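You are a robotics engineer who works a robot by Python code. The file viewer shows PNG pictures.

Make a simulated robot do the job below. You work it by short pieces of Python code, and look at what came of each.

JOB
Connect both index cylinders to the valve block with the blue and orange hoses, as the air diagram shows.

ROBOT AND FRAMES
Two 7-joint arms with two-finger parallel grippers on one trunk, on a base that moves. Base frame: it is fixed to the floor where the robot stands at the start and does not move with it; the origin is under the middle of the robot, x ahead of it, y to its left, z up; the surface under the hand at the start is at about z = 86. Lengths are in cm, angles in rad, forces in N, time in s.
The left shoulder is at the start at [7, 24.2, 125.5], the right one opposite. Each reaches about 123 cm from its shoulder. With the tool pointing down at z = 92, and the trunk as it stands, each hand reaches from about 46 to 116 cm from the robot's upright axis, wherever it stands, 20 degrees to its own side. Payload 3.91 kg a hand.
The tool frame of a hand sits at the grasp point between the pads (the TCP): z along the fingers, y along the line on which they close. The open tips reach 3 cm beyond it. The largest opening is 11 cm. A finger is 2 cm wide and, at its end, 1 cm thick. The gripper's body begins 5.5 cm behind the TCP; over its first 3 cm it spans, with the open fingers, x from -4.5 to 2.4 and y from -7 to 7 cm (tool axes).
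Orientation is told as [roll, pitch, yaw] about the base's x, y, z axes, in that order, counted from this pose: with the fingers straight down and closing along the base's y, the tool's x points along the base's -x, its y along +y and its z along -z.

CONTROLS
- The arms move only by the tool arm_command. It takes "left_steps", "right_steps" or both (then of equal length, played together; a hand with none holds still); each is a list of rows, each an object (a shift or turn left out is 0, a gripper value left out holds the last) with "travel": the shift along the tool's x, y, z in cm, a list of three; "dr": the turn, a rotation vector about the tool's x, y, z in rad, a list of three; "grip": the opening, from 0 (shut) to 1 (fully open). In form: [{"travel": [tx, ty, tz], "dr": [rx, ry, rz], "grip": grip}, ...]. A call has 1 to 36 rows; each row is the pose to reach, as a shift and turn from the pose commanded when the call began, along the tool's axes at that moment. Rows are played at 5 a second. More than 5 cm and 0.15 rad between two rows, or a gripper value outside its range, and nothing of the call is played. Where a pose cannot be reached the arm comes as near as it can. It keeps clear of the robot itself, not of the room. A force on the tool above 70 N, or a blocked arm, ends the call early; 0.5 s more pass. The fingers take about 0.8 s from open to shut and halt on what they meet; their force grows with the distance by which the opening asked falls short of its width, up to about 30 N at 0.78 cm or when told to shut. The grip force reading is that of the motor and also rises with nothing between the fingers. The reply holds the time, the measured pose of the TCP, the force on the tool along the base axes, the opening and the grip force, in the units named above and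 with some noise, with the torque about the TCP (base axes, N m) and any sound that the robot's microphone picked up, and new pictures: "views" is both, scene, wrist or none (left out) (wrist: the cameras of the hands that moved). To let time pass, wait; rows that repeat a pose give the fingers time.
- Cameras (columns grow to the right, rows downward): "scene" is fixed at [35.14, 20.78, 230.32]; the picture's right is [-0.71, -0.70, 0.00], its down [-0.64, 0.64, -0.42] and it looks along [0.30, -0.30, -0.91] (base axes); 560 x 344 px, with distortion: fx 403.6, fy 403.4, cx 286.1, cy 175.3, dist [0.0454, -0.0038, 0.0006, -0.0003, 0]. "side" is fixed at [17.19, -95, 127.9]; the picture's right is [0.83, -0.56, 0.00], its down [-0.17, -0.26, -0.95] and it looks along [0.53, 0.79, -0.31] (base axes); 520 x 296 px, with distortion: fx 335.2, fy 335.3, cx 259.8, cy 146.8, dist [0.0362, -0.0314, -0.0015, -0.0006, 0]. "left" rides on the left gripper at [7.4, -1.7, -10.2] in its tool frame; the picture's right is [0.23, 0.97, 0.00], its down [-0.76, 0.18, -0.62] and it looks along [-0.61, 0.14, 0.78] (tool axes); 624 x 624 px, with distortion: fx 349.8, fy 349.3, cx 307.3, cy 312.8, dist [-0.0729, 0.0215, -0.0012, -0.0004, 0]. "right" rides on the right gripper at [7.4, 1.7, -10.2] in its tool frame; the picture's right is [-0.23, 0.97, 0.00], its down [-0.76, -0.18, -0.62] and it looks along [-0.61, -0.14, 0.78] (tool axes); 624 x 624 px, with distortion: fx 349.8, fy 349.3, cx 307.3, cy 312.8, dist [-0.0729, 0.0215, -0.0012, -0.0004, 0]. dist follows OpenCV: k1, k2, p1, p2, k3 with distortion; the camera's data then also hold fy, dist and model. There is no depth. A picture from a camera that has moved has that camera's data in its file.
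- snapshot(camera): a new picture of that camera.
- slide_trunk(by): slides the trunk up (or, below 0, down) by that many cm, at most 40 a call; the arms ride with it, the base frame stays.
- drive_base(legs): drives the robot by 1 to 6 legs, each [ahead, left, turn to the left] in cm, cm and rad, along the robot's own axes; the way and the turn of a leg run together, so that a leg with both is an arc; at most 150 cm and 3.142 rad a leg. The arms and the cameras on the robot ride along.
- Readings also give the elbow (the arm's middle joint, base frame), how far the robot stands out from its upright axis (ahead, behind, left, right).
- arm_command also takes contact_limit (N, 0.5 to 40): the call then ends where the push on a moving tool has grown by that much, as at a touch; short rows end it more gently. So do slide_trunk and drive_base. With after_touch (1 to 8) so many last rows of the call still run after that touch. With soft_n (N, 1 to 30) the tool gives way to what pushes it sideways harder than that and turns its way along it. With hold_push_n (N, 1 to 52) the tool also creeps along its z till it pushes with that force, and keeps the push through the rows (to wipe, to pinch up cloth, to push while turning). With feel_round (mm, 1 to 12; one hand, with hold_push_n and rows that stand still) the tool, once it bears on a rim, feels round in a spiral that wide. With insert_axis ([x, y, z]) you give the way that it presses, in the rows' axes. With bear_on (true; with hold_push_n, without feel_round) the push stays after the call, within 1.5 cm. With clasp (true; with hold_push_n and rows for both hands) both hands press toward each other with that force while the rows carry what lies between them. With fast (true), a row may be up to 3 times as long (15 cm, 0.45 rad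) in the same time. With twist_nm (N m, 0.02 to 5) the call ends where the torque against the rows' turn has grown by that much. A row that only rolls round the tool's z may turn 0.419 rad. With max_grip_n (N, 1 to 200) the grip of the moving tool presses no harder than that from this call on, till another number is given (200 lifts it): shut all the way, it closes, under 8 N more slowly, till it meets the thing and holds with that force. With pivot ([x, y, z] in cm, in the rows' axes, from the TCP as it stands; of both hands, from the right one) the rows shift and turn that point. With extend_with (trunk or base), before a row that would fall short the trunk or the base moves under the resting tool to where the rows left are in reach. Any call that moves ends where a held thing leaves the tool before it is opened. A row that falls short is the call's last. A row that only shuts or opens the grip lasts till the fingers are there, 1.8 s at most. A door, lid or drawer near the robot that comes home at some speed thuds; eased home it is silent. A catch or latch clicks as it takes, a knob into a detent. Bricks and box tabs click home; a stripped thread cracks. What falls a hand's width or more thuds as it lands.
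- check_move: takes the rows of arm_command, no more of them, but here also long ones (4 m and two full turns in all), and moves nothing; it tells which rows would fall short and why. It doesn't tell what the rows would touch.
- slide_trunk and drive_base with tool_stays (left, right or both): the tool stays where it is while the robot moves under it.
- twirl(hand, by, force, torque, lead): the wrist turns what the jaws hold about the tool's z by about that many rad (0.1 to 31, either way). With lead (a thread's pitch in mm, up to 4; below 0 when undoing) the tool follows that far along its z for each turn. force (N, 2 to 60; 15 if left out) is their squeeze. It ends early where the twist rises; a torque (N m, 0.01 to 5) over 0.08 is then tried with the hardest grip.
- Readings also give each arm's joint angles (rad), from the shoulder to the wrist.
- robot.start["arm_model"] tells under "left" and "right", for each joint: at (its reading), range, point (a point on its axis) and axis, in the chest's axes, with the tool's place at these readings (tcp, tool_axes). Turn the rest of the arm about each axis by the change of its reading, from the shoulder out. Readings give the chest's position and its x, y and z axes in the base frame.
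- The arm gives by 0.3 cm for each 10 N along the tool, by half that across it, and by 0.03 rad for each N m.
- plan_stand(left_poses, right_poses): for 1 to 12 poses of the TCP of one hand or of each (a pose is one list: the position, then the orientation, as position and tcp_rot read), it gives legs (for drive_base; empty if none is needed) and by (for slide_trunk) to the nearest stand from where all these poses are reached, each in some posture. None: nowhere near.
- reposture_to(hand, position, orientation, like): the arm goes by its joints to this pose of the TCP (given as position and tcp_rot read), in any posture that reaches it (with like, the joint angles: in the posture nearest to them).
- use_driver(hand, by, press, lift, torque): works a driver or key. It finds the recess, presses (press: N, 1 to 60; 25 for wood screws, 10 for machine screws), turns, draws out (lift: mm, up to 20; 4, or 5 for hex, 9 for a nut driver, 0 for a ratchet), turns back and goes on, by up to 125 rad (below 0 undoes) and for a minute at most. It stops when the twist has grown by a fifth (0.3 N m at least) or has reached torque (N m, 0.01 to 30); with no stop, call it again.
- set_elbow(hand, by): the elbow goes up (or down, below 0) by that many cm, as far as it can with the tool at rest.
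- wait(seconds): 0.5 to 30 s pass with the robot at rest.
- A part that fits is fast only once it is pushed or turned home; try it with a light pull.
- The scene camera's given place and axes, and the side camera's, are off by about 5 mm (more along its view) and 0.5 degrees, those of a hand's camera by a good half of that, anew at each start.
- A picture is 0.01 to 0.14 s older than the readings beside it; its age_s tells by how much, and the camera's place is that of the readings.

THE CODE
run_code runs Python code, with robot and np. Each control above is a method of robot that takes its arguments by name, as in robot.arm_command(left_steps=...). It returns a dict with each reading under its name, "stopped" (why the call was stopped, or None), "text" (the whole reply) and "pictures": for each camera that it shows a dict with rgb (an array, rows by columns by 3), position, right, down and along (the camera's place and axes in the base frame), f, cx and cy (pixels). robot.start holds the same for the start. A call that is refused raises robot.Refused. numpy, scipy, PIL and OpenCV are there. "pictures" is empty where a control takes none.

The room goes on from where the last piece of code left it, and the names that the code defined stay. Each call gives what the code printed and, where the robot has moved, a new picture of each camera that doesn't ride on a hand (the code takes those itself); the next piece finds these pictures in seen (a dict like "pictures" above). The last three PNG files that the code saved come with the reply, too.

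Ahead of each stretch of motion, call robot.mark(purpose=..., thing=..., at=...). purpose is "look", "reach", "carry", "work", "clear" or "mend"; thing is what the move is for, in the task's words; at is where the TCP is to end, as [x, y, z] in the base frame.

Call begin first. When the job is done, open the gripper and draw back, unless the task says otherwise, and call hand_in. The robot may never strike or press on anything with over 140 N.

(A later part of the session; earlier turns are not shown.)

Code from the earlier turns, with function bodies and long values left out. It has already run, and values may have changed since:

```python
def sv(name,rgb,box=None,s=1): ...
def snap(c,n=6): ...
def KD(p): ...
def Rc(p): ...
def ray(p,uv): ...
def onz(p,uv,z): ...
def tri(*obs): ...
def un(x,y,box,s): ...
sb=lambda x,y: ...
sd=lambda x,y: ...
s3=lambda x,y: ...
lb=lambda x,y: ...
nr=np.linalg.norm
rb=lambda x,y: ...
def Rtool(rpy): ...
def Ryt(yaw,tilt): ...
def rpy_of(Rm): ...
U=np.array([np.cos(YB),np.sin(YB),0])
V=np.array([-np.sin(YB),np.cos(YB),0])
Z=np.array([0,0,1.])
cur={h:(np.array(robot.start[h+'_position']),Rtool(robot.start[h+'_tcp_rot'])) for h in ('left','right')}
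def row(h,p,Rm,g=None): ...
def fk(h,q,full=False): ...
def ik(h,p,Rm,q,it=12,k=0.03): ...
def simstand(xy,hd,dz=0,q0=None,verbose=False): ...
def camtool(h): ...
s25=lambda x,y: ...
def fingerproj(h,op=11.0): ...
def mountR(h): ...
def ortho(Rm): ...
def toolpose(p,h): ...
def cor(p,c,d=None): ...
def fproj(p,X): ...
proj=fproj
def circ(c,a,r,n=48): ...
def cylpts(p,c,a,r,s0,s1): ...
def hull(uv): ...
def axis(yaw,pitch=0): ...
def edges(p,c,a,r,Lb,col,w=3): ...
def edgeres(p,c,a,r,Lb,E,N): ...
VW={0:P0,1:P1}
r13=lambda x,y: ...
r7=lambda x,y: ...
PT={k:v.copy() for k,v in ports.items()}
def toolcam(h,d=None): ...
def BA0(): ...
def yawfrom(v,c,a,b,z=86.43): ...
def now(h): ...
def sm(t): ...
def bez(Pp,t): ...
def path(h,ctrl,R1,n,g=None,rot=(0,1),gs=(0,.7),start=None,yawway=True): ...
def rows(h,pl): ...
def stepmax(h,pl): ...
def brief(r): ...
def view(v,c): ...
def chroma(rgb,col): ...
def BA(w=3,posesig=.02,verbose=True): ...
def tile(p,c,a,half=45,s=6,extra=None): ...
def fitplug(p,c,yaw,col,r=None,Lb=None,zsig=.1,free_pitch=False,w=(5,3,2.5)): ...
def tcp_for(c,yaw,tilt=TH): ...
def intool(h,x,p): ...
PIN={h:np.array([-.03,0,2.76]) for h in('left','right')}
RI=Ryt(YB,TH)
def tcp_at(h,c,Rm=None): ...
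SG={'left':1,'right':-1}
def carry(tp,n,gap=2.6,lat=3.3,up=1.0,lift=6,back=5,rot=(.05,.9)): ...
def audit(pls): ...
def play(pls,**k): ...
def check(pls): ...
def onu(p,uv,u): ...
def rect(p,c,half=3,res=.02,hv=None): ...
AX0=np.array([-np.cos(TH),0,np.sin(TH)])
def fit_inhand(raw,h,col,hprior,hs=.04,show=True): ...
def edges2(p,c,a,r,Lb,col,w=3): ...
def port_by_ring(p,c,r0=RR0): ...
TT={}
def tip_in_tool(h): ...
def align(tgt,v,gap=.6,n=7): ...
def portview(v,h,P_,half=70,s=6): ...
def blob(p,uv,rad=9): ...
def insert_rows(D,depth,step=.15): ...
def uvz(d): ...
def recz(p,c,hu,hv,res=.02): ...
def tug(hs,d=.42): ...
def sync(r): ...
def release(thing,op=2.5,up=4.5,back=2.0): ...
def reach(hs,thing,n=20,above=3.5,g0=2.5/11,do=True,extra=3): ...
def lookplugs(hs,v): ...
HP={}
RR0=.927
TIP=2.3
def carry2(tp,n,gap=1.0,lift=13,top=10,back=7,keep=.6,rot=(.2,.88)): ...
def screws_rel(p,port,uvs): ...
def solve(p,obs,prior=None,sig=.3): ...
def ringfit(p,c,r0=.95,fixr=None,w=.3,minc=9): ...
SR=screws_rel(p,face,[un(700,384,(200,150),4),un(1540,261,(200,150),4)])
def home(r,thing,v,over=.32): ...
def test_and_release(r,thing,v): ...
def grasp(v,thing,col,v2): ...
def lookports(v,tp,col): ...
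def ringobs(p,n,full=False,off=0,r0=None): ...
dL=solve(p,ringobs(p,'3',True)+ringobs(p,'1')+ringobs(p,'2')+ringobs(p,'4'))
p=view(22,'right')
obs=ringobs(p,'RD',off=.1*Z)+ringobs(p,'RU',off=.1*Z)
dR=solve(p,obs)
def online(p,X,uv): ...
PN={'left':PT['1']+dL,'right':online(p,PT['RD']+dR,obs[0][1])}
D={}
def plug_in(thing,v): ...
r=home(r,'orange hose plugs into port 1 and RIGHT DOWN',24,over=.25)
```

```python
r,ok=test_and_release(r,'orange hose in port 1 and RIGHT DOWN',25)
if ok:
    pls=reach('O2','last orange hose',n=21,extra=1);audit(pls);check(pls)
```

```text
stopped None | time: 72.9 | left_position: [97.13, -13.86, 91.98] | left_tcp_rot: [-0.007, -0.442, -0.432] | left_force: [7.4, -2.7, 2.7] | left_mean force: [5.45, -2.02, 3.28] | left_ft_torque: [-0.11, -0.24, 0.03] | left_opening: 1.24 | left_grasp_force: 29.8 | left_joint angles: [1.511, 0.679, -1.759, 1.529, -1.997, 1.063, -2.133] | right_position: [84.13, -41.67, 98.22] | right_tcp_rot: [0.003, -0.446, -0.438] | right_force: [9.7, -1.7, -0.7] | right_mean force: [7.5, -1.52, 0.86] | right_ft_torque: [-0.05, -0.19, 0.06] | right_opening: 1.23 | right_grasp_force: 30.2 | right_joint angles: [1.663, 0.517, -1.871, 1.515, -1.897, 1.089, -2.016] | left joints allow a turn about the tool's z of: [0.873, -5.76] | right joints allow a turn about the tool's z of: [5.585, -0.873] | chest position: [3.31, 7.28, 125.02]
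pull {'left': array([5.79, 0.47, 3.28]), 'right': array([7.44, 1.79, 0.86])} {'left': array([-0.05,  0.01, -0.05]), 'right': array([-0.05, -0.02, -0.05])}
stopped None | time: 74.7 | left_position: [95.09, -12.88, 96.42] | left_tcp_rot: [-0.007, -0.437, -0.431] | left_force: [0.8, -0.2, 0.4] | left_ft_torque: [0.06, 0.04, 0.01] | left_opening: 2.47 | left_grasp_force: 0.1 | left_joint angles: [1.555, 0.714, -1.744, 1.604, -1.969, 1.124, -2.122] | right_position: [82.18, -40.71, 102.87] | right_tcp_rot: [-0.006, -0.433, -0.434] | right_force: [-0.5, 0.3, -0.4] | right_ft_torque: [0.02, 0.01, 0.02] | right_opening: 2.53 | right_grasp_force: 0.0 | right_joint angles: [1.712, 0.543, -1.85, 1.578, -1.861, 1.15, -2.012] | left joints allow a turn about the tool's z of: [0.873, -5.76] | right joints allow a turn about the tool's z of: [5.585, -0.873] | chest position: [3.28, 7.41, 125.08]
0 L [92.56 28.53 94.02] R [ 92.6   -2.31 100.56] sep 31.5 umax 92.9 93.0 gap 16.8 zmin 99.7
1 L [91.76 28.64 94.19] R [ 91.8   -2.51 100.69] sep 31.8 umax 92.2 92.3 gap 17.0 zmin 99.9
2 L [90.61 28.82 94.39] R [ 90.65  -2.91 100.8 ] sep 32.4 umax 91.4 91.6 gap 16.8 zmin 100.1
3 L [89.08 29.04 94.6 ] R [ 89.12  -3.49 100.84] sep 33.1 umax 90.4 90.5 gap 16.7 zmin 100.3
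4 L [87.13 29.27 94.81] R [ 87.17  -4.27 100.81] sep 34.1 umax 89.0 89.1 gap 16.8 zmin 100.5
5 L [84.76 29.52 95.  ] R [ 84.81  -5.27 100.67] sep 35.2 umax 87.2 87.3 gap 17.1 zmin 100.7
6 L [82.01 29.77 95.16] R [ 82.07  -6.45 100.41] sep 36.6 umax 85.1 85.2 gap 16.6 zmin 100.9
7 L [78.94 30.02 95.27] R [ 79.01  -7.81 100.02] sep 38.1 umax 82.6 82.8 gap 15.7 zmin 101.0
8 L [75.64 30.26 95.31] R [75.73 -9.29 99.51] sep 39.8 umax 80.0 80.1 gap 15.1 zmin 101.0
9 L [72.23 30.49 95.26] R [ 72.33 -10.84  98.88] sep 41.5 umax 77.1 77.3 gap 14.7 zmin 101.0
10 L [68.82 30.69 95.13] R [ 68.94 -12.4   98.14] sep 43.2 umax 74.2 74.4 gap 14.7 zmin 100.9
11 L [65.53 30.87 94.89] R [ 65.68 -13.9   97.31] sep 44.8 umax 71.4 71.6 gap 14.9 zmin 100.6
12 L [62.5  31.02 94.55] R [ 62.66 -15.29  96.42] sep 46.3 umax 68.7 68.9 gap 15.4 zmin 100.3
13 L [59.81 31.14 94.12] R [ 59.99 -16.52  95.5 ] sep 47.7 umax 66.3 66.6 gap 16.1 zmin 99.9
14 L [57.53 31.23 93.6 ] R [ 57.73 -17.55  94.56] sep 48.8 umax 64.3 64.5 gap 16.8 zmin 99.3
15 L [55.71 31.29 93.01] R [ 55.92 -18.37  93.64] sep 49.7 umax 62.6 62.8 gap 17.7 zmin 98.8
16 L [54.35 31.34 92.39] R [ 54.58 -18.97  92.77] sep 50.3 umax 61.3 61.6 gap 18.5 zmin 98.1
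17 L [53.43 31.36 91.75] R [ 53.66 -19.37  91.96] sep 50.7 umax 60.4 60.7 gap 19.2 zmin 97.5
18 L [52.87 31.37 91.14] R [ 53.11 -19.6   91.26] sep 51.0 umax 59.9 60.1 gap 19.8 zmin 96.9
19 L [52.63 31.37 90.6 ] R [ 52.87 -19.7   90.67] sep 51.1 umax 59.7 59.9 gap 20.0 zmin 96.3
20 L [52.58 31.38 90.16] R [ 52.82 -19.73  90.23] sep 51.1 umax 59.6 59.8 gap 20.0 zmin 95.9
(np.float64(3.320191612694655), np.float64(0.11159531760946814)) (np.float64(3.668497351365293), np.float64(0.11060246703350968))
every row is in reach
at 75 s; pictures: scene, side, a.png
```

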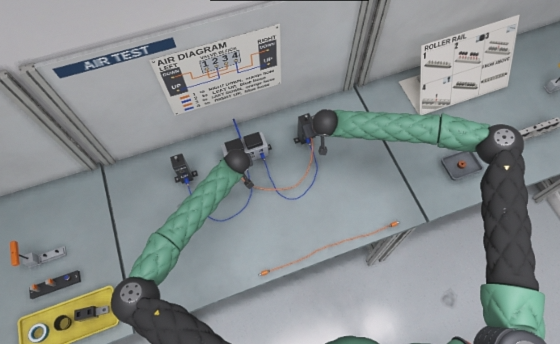

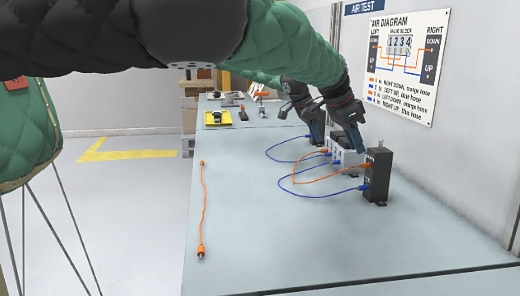

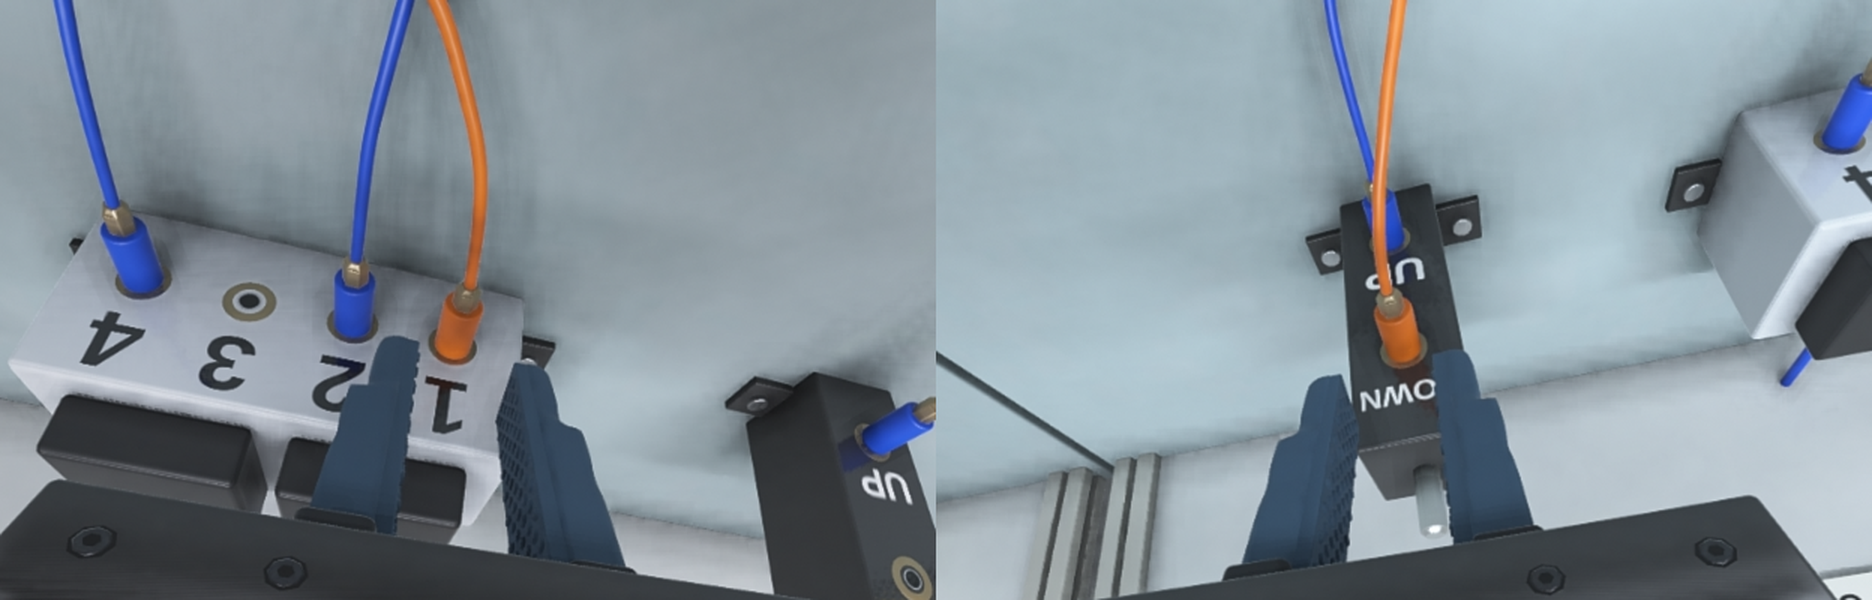

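```python
robot.mark(purpose='reach',thing='last orange hose, both ends',at=[float(x) for x in pls['left'][-1][0]])
r=play(pls);brief(r)
lookplugs('O2',26)
```

```text
stopped None | time: 79.8 | left_position: [60.22, 5.01, 92.76] | left_tcp_rot: [-0.002, -0.441, 1.138] | left_force: [0.3, 0.0, -0.6] | left_ft_torque: [0.0, 0.02, 0.03] | left_opening: 3.42 | left_grasp_force: 0.0 | left_joint angles: [1.513, 0.843, -1.862, 2.295, -1.869, 1.789, -0.075] | right_position: [40.17, -38.69, 92.19] | right_tcp_rot: [0.006, -0.43, -1.999] | right_force: [0.5, 0.1, -0.5] | right_ft_torque: [0.0, 0.01, -0.01] | right_opening: 3.42 | right_grasp_force: 0.1 | right_joint angles: [1.599, 0.901, -1.965, 2.3, -1.89, 1.707, -0.147] | left joints allow a turn about the tool's z of: [2.967, -3.142] | right joints allow a turn about the tool's z of: [3.142, -2.793] | chest position: [2.64, 7.45, 125.52]
left [61.01  6.   86.77] 65.34822404874211 was [60.84  6.08 86.68] 65.31068907030524 57 rms 0.14 tcp z 92.69711771659156 92.76
right [ 39.68 -39.88  86.66] -114.56129135041392 was [ 39.58 -40.11  86.69] -114.4612266948595 59 rms 0.17 tcp z 92.2843637110581 92.19
at 80 s; pictures: scene, side, a.png
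```

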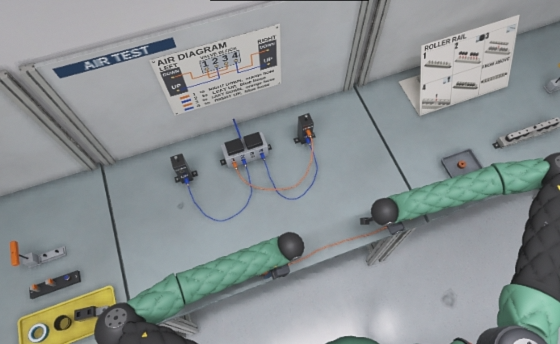

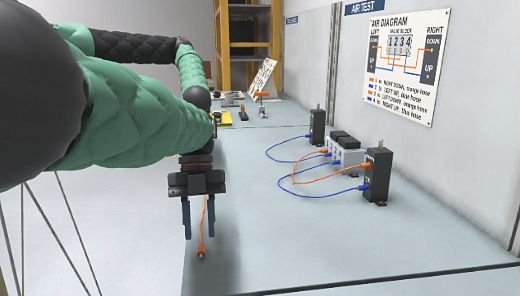

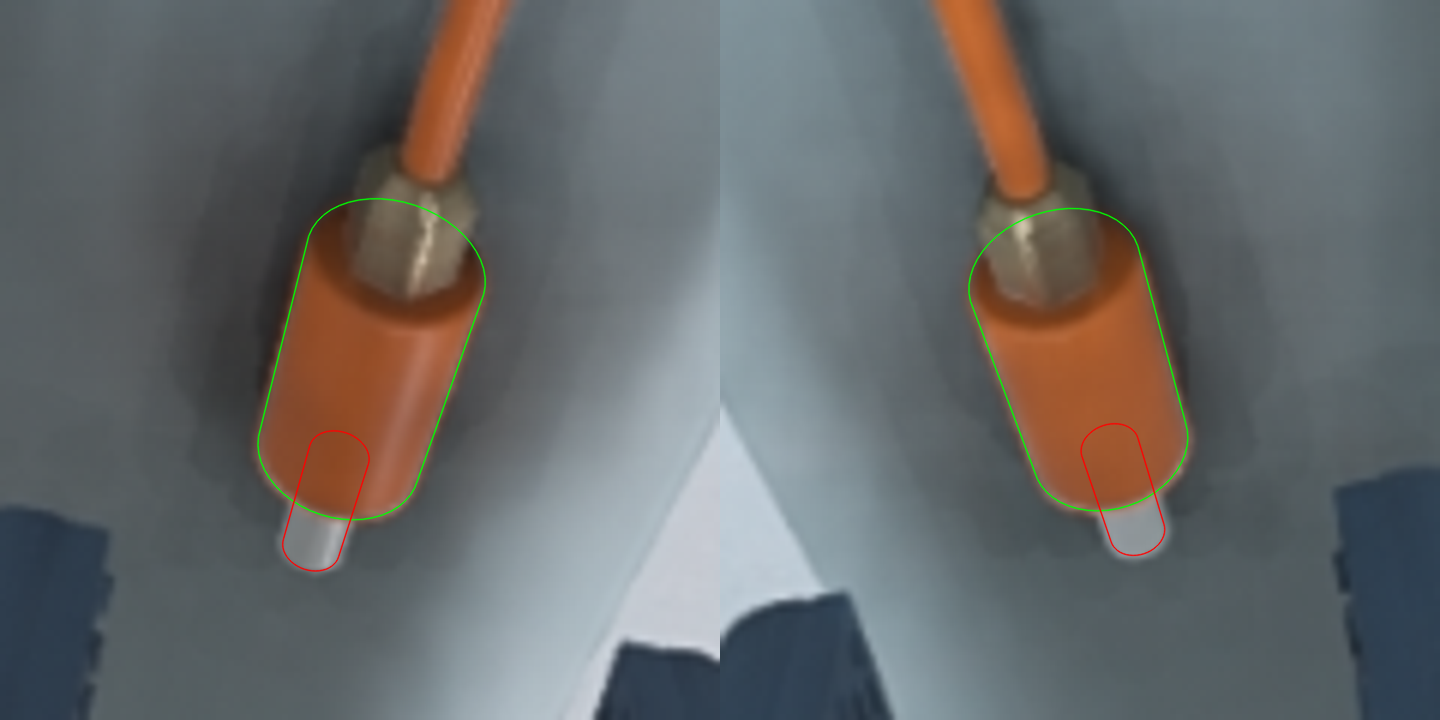

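```python
r=grasp(26,'last orange hose, both ends','O',27);print(HP)
sync(r)
tp={'left':'LD','right':'3'}
pls=carry2(tp,28,lift=22,top=19,keep=.8,rot=(.25,.88));audit(pls);ok=check(pls)
```

```text
left -3.4331211542265976 -3.5700000000000074
right -3.1230245580989617 -3.0
stopped None | time: 82.0 | left_position: [60.32, 4.98, 89.17] | left_tcp_rot: [0.0, -0.437, 1.143] | left_force: [-0.1, 0.4, 0.3] | left_ft_torque: [0.02, 0.01, -0.01] | left_opening: 2.4 | left_grasp_force: 0.0 | left_joint angles: [1.464, 0.834, -1.885, 2.265, -1.925, 1.756, -0.073] | right_position: [40.23, -38.86, 89.3] | right_tcp_rot: [-0.007, -0.438, -2.004] | right_force: [0.3, 0.1, -0.4] | right_ft_torque: [-0.01, 0.04, -0.02] | right_opening: 2.43 | right_grasp_force: 0.1 | right_joint angles: [1.553, 0.887, -1.984, 2.271, -1.929, 1.689, -0.134] | left joints allow a turn about the tool's z of: [2.967, -3.142] | right joints allow a turn about the tool's z of: [3.316, -2.967] | chest position: [2.64, 7.46, 125.52]
{'left': np.float64(89.16215299647648), 'right': np.float64(89.30861791179139)}
stopped None | time: 82.7 | left_position: [60.34, 4.98, 89.16] | left_tcp_rot: [0.002, -0.437, 1.141] | left_force: [0.1, 0.0, 0.5] | left_ft_torque: [0.01, -0.01, -0.03] | left_opening: 1.26 | left_grasp_force: 29.9 | left_joint angles: [1.464, 0.834, -1.885, 2.265, -1.923, 1.756, -0.073] | right_position: [40.05, -38.89, 89.21] | right_tcp_rot: [-0.007, -0.438, -2.004] | right_force: [0.2, -0.3, 0.6] | right_ft_torque: [-0.01, 0.0, -0.01] | right_opening: 1.26 | right_grasp_force: 29.5 | right_joint angles: [1.552, 0.887, -1.984, 2.271, -1.93, 1.688, -0.136] | left joints allow a turn about the tool's z of: [2.967, -3.142] | right joints allow a turn about the tool's z of: [3.316, -2.967] | chest position: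 [2.64, 7.45, 125.52]
left plug in tool [-0.01 -0.01  2.71] h -2.46 pitch 0.4 33 rms 0.10
right plug in tool [-0.1  -0.02  2.75] h -2.45 pitch 0.6 40 rms 0.16
{'left': np.float64(-2.453476394238235), 'right': np.float64(-2.4704654580950827)}
0 L [52.65 31.21 88.13] R [ 52.78 -19.51  88.15] sep 50.7 umax 59.7 59.9 gap 20.0 zmin 93.8
1 L [52.84 31.37 89.85] R [ 52.97 -19.32  89.83] sep 50.7 umax 59.9 60.1 gap 20.0 zmin 95.5
2 L [53.25 31.71 91.78] R [ 53.38 -18.9   91.68] sep 50.6 umax 60.3 60.5 gap 20.0 zmin 97.3
3 L [53.92 32.28 93.85] R [ 54.05 -18.21  93.61] sep 50.5 umax 61.0 61.2 gap 19.8 zmin 99.2
4 L [54.92 33.09 95.96] R [ 55.03 -17.2   95.51] sep 50.3 umax 62.0 62.1 gap 19.6 zmin 101.2
5 L [56.24 34.16 98.03] R [ 56.35 -15.83  97.32] sep 50.0 umax 63.3 63.5 gap 19.3 zmin 103.0
6 L [57.9  35.46 99.97] R [ 57.99 -14.1   98.93] sep 49.6 umax 64.9 65.1 gap 18.9 zmin 104.6
7 L [ 59.94  36.96 101.73] R [ 60.02 -12.04 100.29] sep 49.0 umax 67.0 67.1 gap 18.0 zmin 105.9
8 L [ 62.25  38.6  103.22] R [ 62.32  -9.68 101.34] sep 48.3 umax 69.3 69.4 gap 16.9 zmin 107.0
9 L [ 64.79  40.3  104.41] R [ 64.85  -7.07 102.06] sep 47.4 umax 71.8 71.9 gap 15.8 zmin 107.7
10 L [ 67.48  42.01 105.25] R [ 67.53  -4.29 102.41] sep 46.4 umax 74.4 74.5 gap 14.6 zmin 108.1
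11 L [ 70.24  43.63 105.74] R [ 70.28  -1.4  102.39] sep 45.2 umax 77.0 77.0 gap 13.6 zmin 108.0
12 L [ 73.    45.11 105.87] R [ 73.03   1.51 102.04] sep 43.8 umax 79.5 79.5 gap 12.7 zmin 107.7
13 L [ 75.68  46.39 105.66] R [ 75.7    4.37 101.37] sep 42.2 umax 81.9 81.9 gap 12.0 zmin 107.0
14 L [ 78.21  47.44 105.14] R [ 78.23   7.1  100.44] sep 40.6 umax 84.0 84.0 gap 11.6 zmin 106.1
15 L [ 80.56  48.22 104.38] R [80.57  9.64 99.31] sep 38.9 umax 85.8 85.8 gap 11.5 zmin 105.0
16 L [ 82.68  48.75 103.42] R [82.69 11.94 98.04] sep 37.2 umax 87.4 87.4 gap 11.8 zmin 103.7
17 L [ 84.56  49.04 102.33] R [84.57 13.98 96.7 ] sep 35.5 umax 88.7 88.6 gap 12.3 zmin 102.4
18 L [ 86.19  49.12 101.19] R [86.2  15.72 95.36] sep 33.9 umax 89.7 89.7 gap 13.1 zmin 101.0
19 L [ 87.58  49.04 100.06] R [87.6  17.17 94.08] sep 32.4 umax 90.5 90.4 gap 14.0 zmin 99.7
20 L [88.76 48.85 99.01] R [88.78 18.34 92.91] sep 31.1 umax 91.1 91.0 gap 13.5 zmin 98.6
21 L [89.75 48.6  98.07] R [89.77 19.25 91.9 ] sep 30.0 umax 91.5 91.4 gap 13.2 zmin 97.6
22 L [90.58 48.33 97.28] R [90.6  19.92 91.08] sep 29.1 umax 91.8 91.7 gap 13.2 zmin 96.8
23 L [91.27 48.09 96.67] R [91.29 20.39 90.44] sep 28.4 umax 92.1 92.0 gap 13.3 zmin 96.1
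24 L [91.86 47.91 96.23] R [91.88 20.67 89.99] sep 27.9 umax 92.5 92.4 gap 13.2 zmin 95.7
25 L [92.35 47.81 95.95] R [92.37 20.81 89.7 ] sep 27.7 umax 93.0 92.9 gap 13.0 zmin 95.4
26 L [92.76 47.76 95.79] R [92.78 20.87 89.54] sep 27.6 umax 93.4 93.3 gap 12.9 zmin 95.2
27 L [93.08 47.75 95.73] R [93.1  20.88 89.48] sep 27.6 umax 93.7 93.6 gap 12.9 zmin 95.2
(np.float64(3.227351288416405), np.float64(0.1115923206719497)) (np.float64(3.901955241394564), np.float64(0.11101590875507097))
every row is in reach
at 83 s; pictures: scene, side, a.png
```

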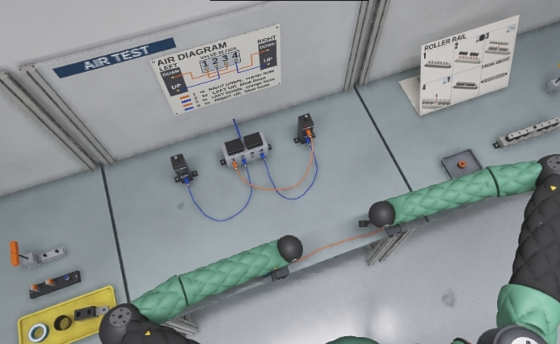

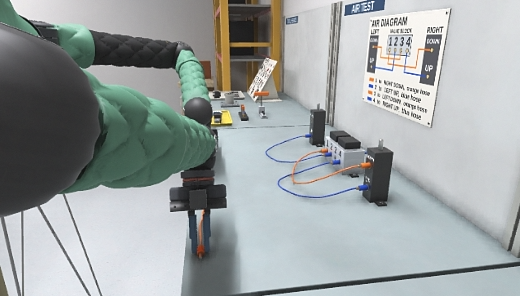

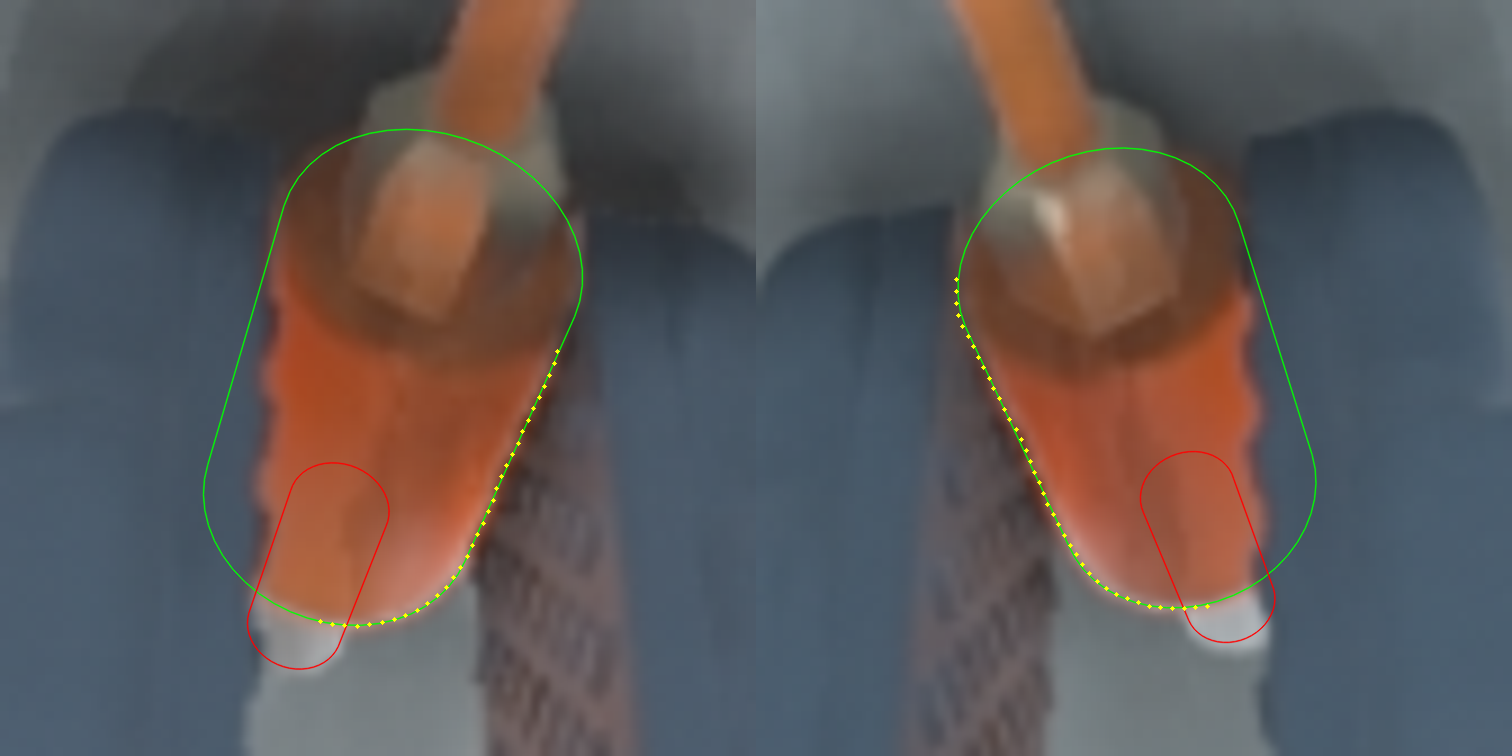

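```python
for h in('left','right'):
    p0=cur[h][0];p1=PT[tp[h]]-1.0*U-RI@(PIN[h]+AX0*TIP)
    pls[h]=path(h,[p0+24*Z,p1-10*U+(19 if h=='right' else 15)*Z+SG[h]*(9 if h=='left' else 3)*V,p1-5*U+1.5*Z,p1],RI,28,rot=(.22,.88))
for i in(12,16,19,21,23,25):
    print([uvz(pls[h][i][0]+pls[h][i][1]@PIN[h]) for h in pls])
print(stepmax('left',pls['left']),stepmax('right',pls['right']))
assert max(nr(a[0]-b[0]) for a,b in zip(pls['left'],pls['right']))<nr(cur['left'][0]-cur['right'][0])+.5 or True
print('max plug separation',max(nr(a[0]+a[1]@PIN['left']-b[0]-b[1]@PIN['right']) for a,b in zip(pls['left'],pls['right'])))
assert max(nr(a[0]+a[1]@PIN['left']-b[0]-b[1]@PIN['right']) for a,b in zip(pls['left'],pls['right']))<50.9
assert check(pls)
robot.mark(purpose='carry',thing='last orange hose to LEFT DOWN and port 3',at=[float(x) for x in pls['left'][-1][0]])
r=play(pls);brief(r)
lookports(28,tp,'O')
```

```text
[array([ 72.67,  45.23, 105.19]), array([ 72.7 ,   3.6 , 102.83])]
[array([ 82.35,  48.85, 102.76]), array([82.36, 13.77, 98.66])]
[array([87.36, 49.1 , 99.8 ]), array([87.37, 18.27, 94.58])]
[array([89.61, 48.63, 98.05]), array([89.63, 19.84, 92.31])]
[array([91.21, 48.1 , 96.79]), array([91.23, 20.62, 90.72])]
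[array([92.33, 47.82, 96.05]), array([92.35, 20.85, 89.83])]
(np.float64(3.1611466283725616), np.float64(0.10660278324005734)) (np.float64(3.986644612502474), np.float64(0.1060521334975471))
max plug separation 50.7113532869822
every row is in reach
stopped None | time: 89.5 | left_position: [103.5, 4.56, 98.37] | left_tcp_rot: [-0.002, -0.439, -0.429] | left_force: [-0.4, -0.3, 0.7] | left_ft_torque: [-0.01, 0.0, 0.02] | left_opening: 1.27 | left_grasp_force: 29.9 | left_joint angles: [1.649, 0.93, -1.84, 1.566, -1.833, 1.018, -2.391] | right_position: [91.95, -19.86, 92.16] | right_tcp_rot: [-0.003, -0.441, -0.435] | right_force: [0.0, -0.2, -0.4] | right_ft_torque: [-0.01, -0.02, -0.04] | right_opening: 1.23 | right_grasp_force: 30.0 | right_joint angles: [1.58, 0.155, -1.869, 1.318, -1.943, 1.129, -1.834] | left joints allow a turn about the tool's z of: [0.524, -5.585] | right joints allow a turn about the tool's z of: [5.411, -1.047] | chest position: [3.3, 7.81, 124.77]
left plug in tool [ 0.02 -0.03  2.7 ] h -2.46 pitch -0.4 41 rms 0.14
  level plug [ 0.01 -0.03  2.71] at grasp [-0.01 -0.01  2.71]
left cam tcp - plan [-0.    0.03  0.08] reading - plan [-0.05  0.11  0.18]
right plug in tool [-0.06  0.    2.72] h -2.44 pitch -0.3 41 rms 0.27
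  level plug [-0.07  0.    2.73] at grasp [-0.1  -0.02  2.75]
right cam tcp - plan [-0.04  0.02  0.15] reading - plan [-0.12 -0.05  0.23]
at 89 s; pictures: scene, side, a.png, b.png
```

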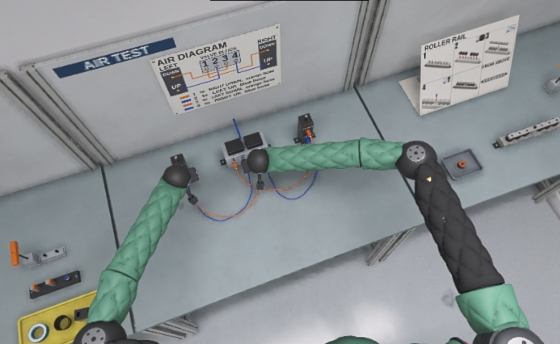

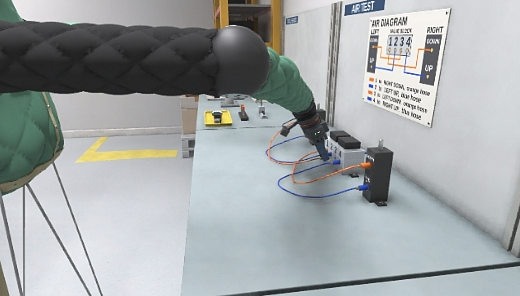

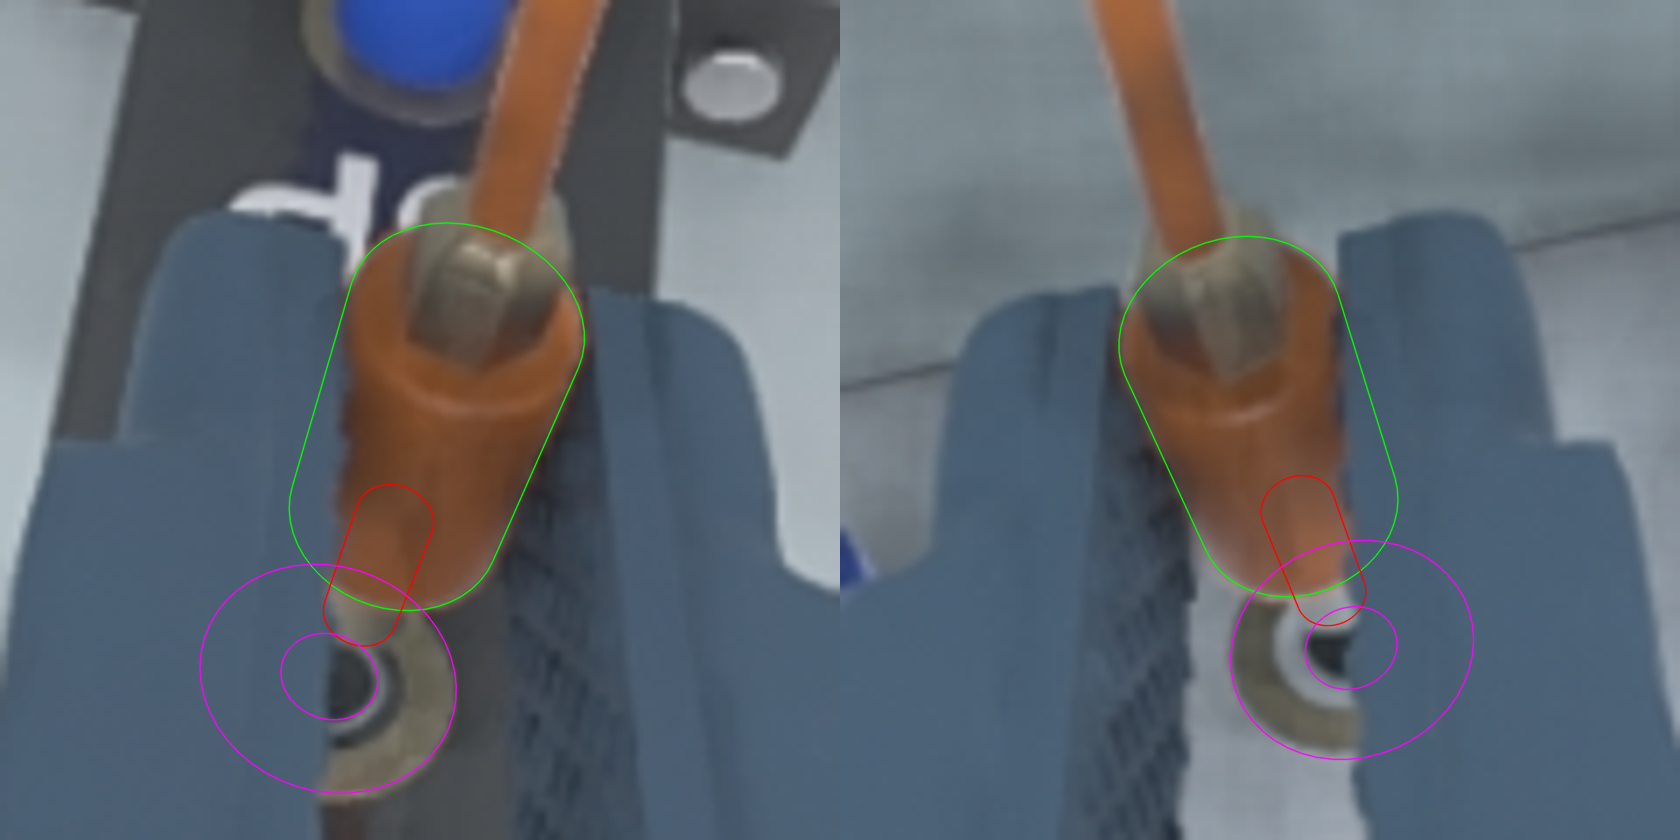

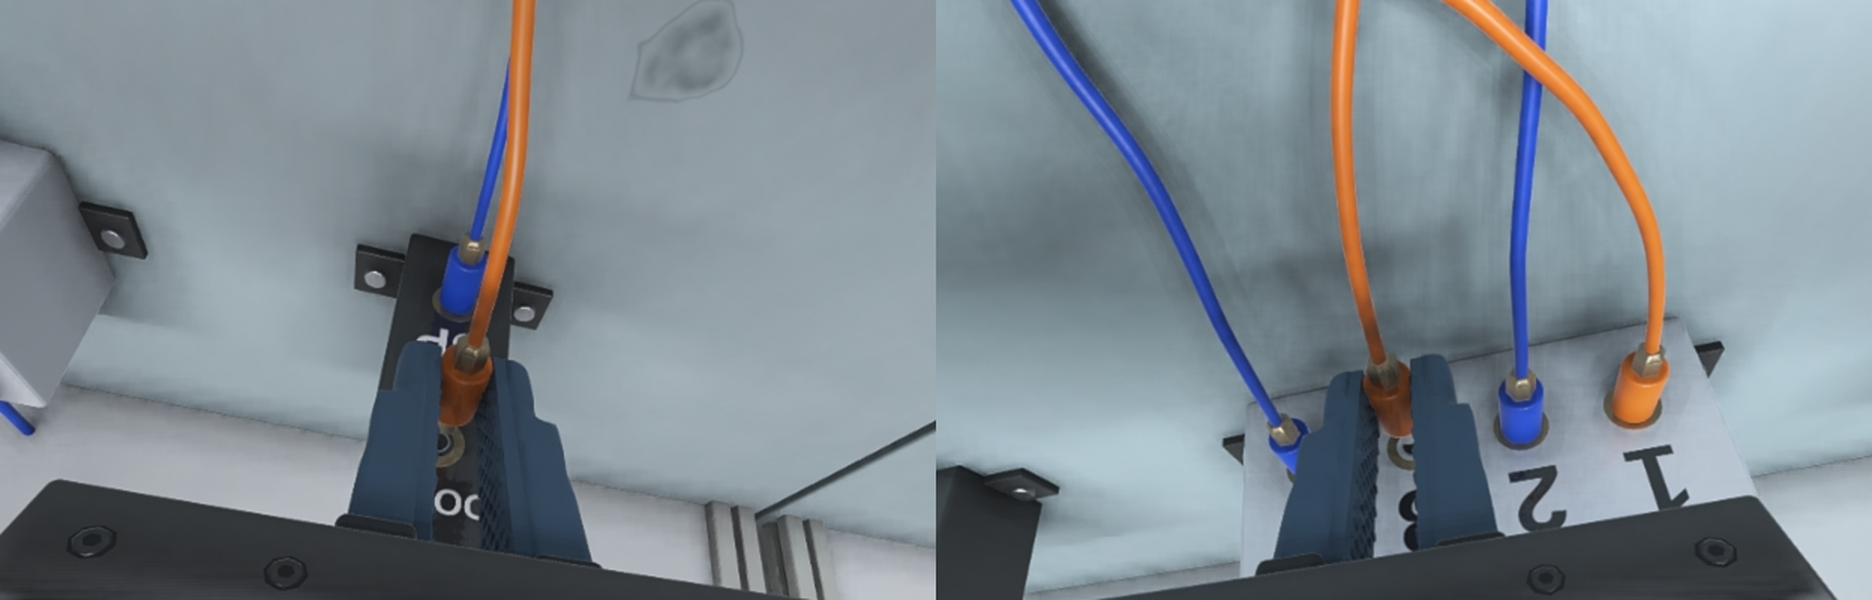

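```python
p=view(28,'right');o3=ringobs(p,'3')
dR=solve(p,o3+ringobs(p,'2')+ringobs(p,'1'));pr_=online(p,PT['3']+dR,o3[0][1])
p=view(28,'left');obs=ringobs(p,'LD')+ringobs(p,'LU')
for sr,uv in zip(SR+[SR[0]*[1,-1,1]],[(374/1.5,280/1.5),(112/1.5,238/1.5),(523/1.5,314/1.5)]):
    obs.append((PT['LU']+sr[0]*U-sr[1]*V+sr[2]*Z,blob(p,uv,10)[0],.5))
dL=solve(p,obs)
PN={'right':pr_,'left':online(p,PT['LD']+dL,obs[0][1])};D={}
for h in('left','right'):
    cur[h]=toolpose(VW[28][h],h);t,Rm=cur[h];D[h]=PN[h]-(t+Rm@TT[h]);print(h,'port-tip',uvz(D[h]),'tcp z then',r[h+'_position'][2]+D[h][2])
sv('a.png',np.hstack([portview(28,h,PN[h],45,9) for h in('left','right')]))
```

```text
ring 3 [ 0.    0.01 -0.06] [0.927, 24.0, 0.004]
  ring 2 [ 0.    0.01 -0.05] [0.929, 24.0, 0.007]
  ring 1 [ 0.    0.02 -0.05] [0.909, 35.0, 0.012]
  shift [-0.03  0.01 -0.04] sd [0.04 0.02 0.03] res [-0.06  0.33  0.19 -0.29 -0.12 -0.02]
  ring LD [ 0.   -0.02  0.06] [0.945, 25.0, 0.005]
  ring LU [ 0.   -0.02  0.06] [0.945, 13.0, 0.004]
  shift [ 0.01 -0.    0.03] sd [0.03 0.02 0.03] res [ 1.43 -0.86  0.85 -0.42 -0.36  1.62 -1.56  0.27 -3.13  0.89]
left port-tip [ 1.02 -0.05 -0.04] tcp z then 98.32502914599687
right port-tip [ 1.04 -0.03 -0.22] tcp z then 91.94399782579751
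at 89 s; pictures: a.png
```

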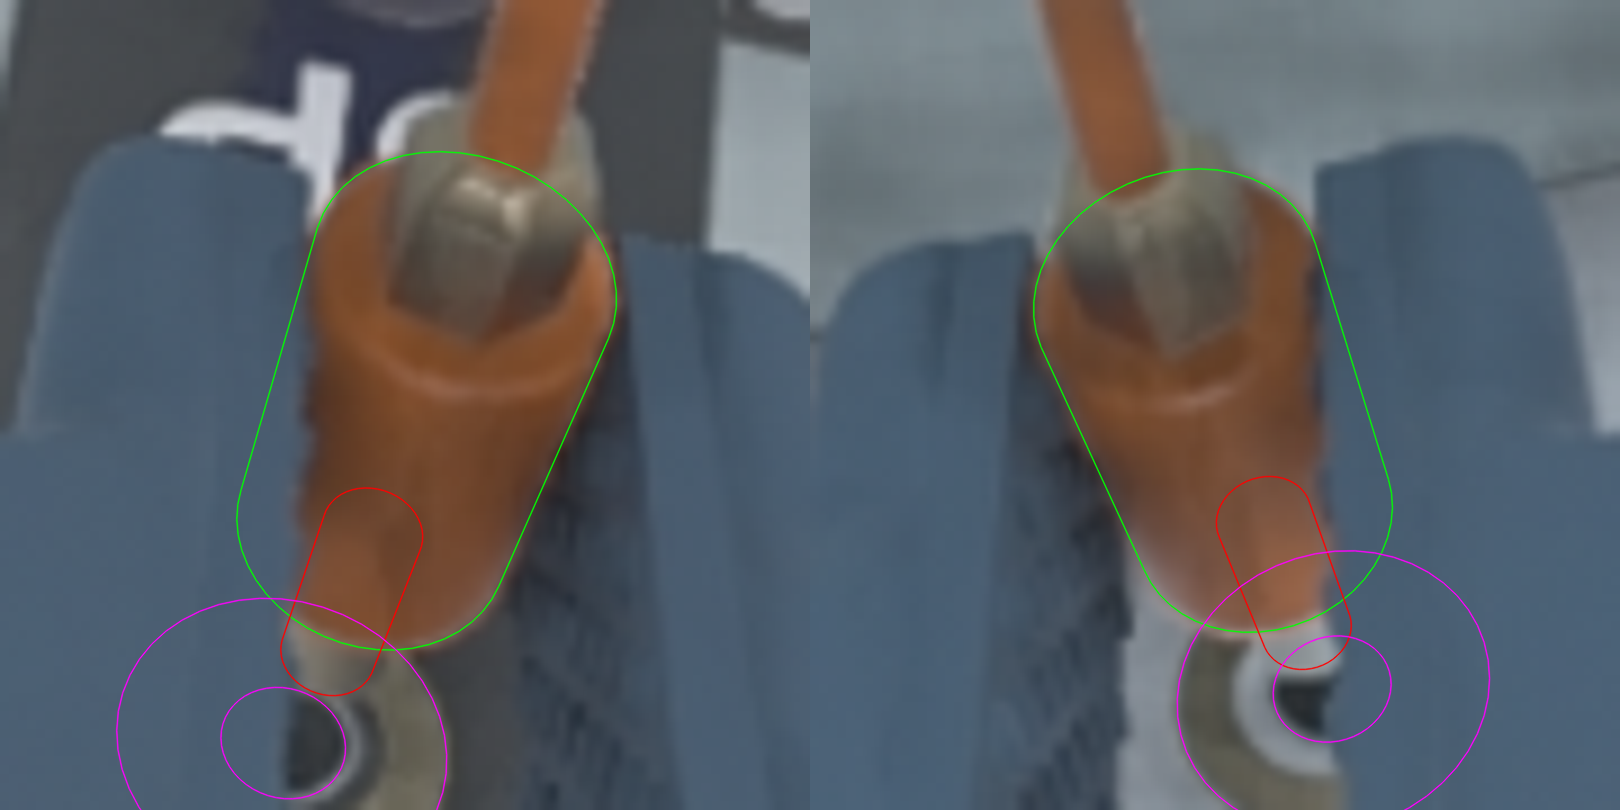

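```python
D['left']=D['left']+.03*V-.02*Z;D['right']=D['right']+.03*V+.03*Z
def plug_in(thing,v):
    pls={}
    for h in D:
        p0,Rm=cur[h];lat=D[h]-(D[h]@U)*U;g=D[h]@U
        us=[g*.35,g*.65,g*.85,g,g+.17,g+.34,g+.5]
        pls[h]=[(p0+lat*min(1,(i+1)/2)+U*u_,Rm,None) for i,u_ in enumerate(us)]
    robot.mark(purpose='work',thing=thing,at=[float(x) for x in pls['left'][-1][0]+.8*U])
    r0_=r;r1=play(pls,contact_limit=8);brief(r1)
    F={h:uvz(r1[h+'_force']) for h in D};adv={h:(np.array(r1[h+'_position'])-r0_[h+'_position'])@U-D[h]@U for h in D};print('forces',F,'depth',adv)
    VW[v]={'right':snap('right',4),'left':snap('left',4)}
    if min(adv.values())<.25 or min(F[h][0] for h in F)<-7:
        sv('a.png',np.hstack([portview(v,h,PN[h],60,7) for h in('left','right')]));return r1,False
    return home(r1,thing,v+1,over=.27),True
r,ok=plug_in('last orange hose plugs into LEFT DOWN and port 3',29)
```

```text
stopped None | time: 91.3 | left_position: [104.61, 3.97, 98.31] | left_tcp_rot: [-0.005, -0.437, -0.432] | left_force: [-5.4, 0.8, 2.5] | left_ft_torque: [-0.04, 0.0, -0.03] | left_opening: 1.27 | left_grasp_force: 30.2 | left_joint angles: [1.641, 0.909, -1.831, 1.522, -1.812, 1.012, -2.421] | right_position: [93.27, -20.38, 92.01] | right_tcp_rot: [-0.005, -0.442, -0.434] | right_force: [-3.0, 2.1, 1.3] | right_ft_torque: [0.0, -0.01, -0.01] | right_opening: 1.23 | right_grasp_force: 30.2 | right_joint angles: [1.569, 0.14, -1.866, 1.264, -1.929, 1.119, -1.871] | left joints allow a turn about the tool's z of: [0.524, -5.585] | right joints allow a turn about the tool's z of: [5.411, -1.047] | chest position: [3.01, 7.63, 124.78]
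forces {'left': array([-5.23, -1.56,  2.5 ]), 'right': array([-3.61,  0.64,  1.3 ])} depth {'left': np.float64(0.23832532996102995), 'right': np.float64(0.37890103193987024)}
at 91 s; pictures: scene, side, a.png
```

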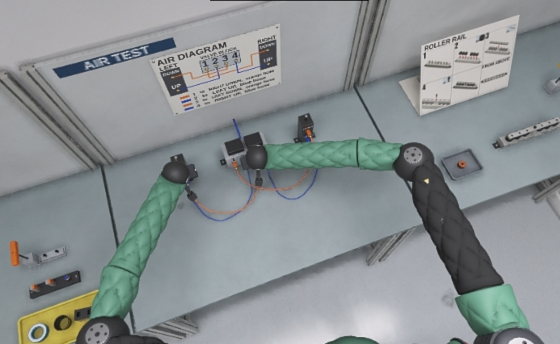

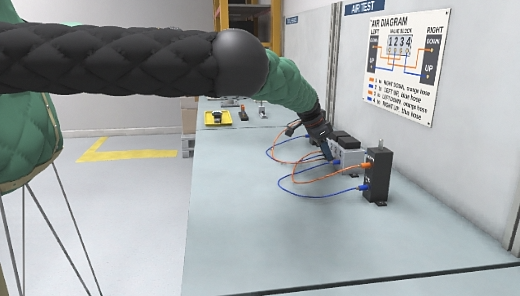

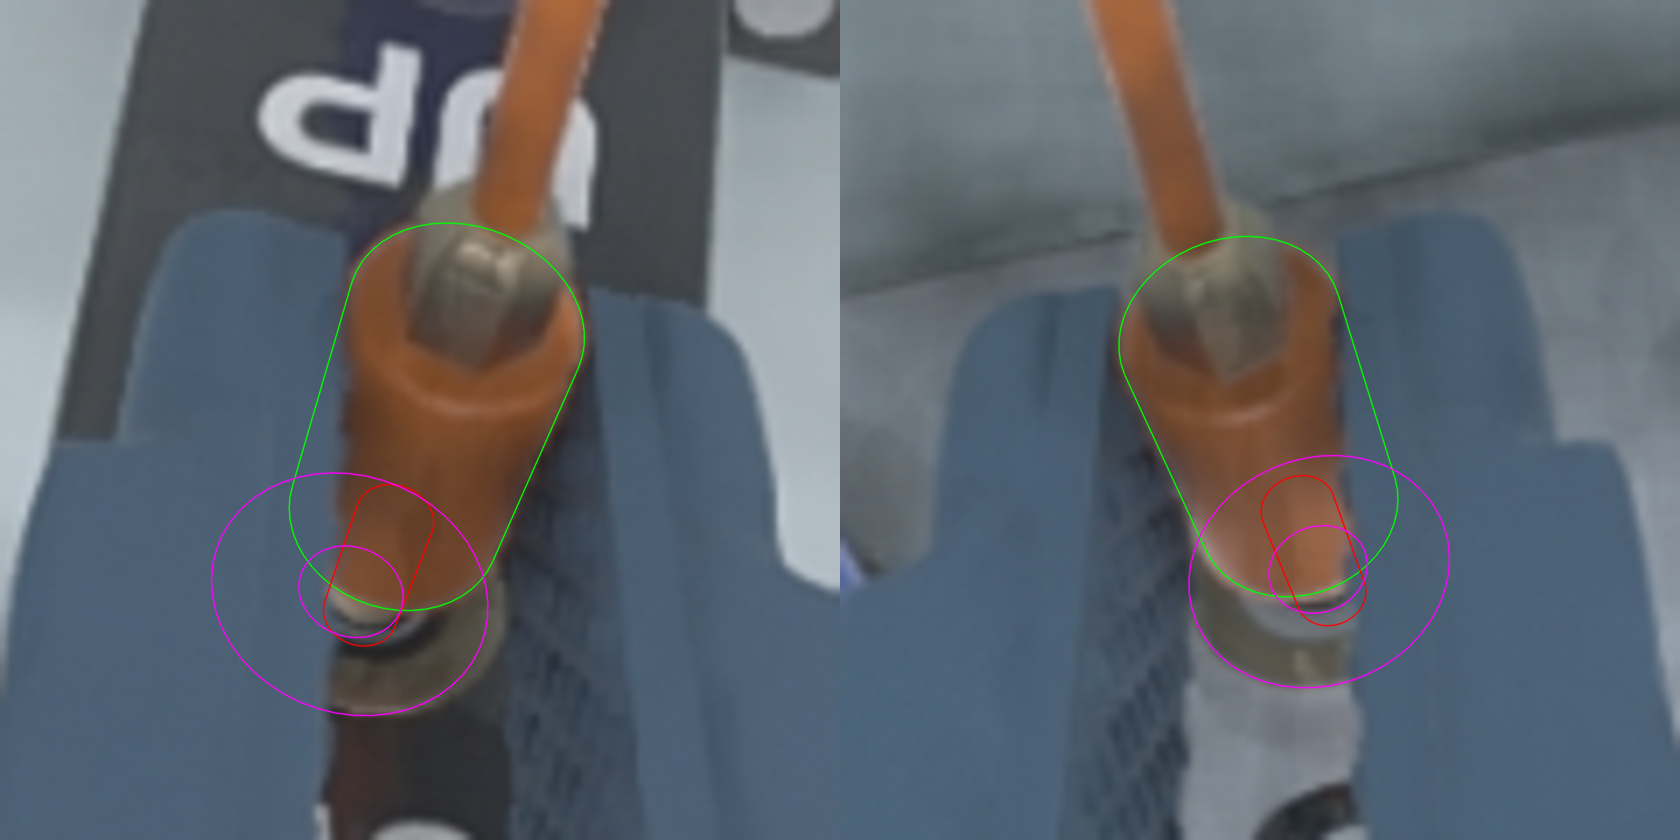

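```python
r=home(r,'last orange hose plugs into LEFT DOWN and port 3',30,over=.22)
```

```text
left to go 0.97 [-0.   -0.03  0.05]
right to go 0.94 [0.   0.01 0.03]
stopped None | time: 93.2 | left_position: [105.53, 3.47, 98.37] | left_tcp_rot: [-0.007, -0.426, -0.432] | left_force: [-16.5, 5.9, 0.8] | left_ft_torque: [0.09, 0.24, -0.01] | left_opening: 1.27 | left_grasp_force: 30.1 | left_joint angles: [1.635, 0.887, -1.826, 1.482, -1.789, 1.018, -2.447] | right_position: [94.08, -20.87, 92.09] | right_tcp_rot: [-0.007, -0.43, -0.435] | right_force: [-16.4, 3.7, 0.4] | right_ft_torque: [0.06, 0.37, -0.07] | right_opening: 1.23 | right_grasp_force: 29.8 | right_joint angles: [1.562, 0.126, -1.861, 1.222, -1.908, 1.121, -1.908] | left joints allow a turn about the tool's z of: [0.524, -5.585] | right joints allow a turn about the tool's z of: [5.411, -1.047] | chest position: [2.85, 7.83, 124.69] | heard: snap, snap
forces {'left': array([-17.45,  -1.63,   0.8 ]), 'right': array([-16.43,  -3.58,   0.4 ])}
right tcp [94.09 20.85 92.09] [94.05 20.97 91.93]
left tcp [94.18 47.74 98.37] [94.15 47.74 98.34]
at 93 s; pictures: scene, side, a.png
```

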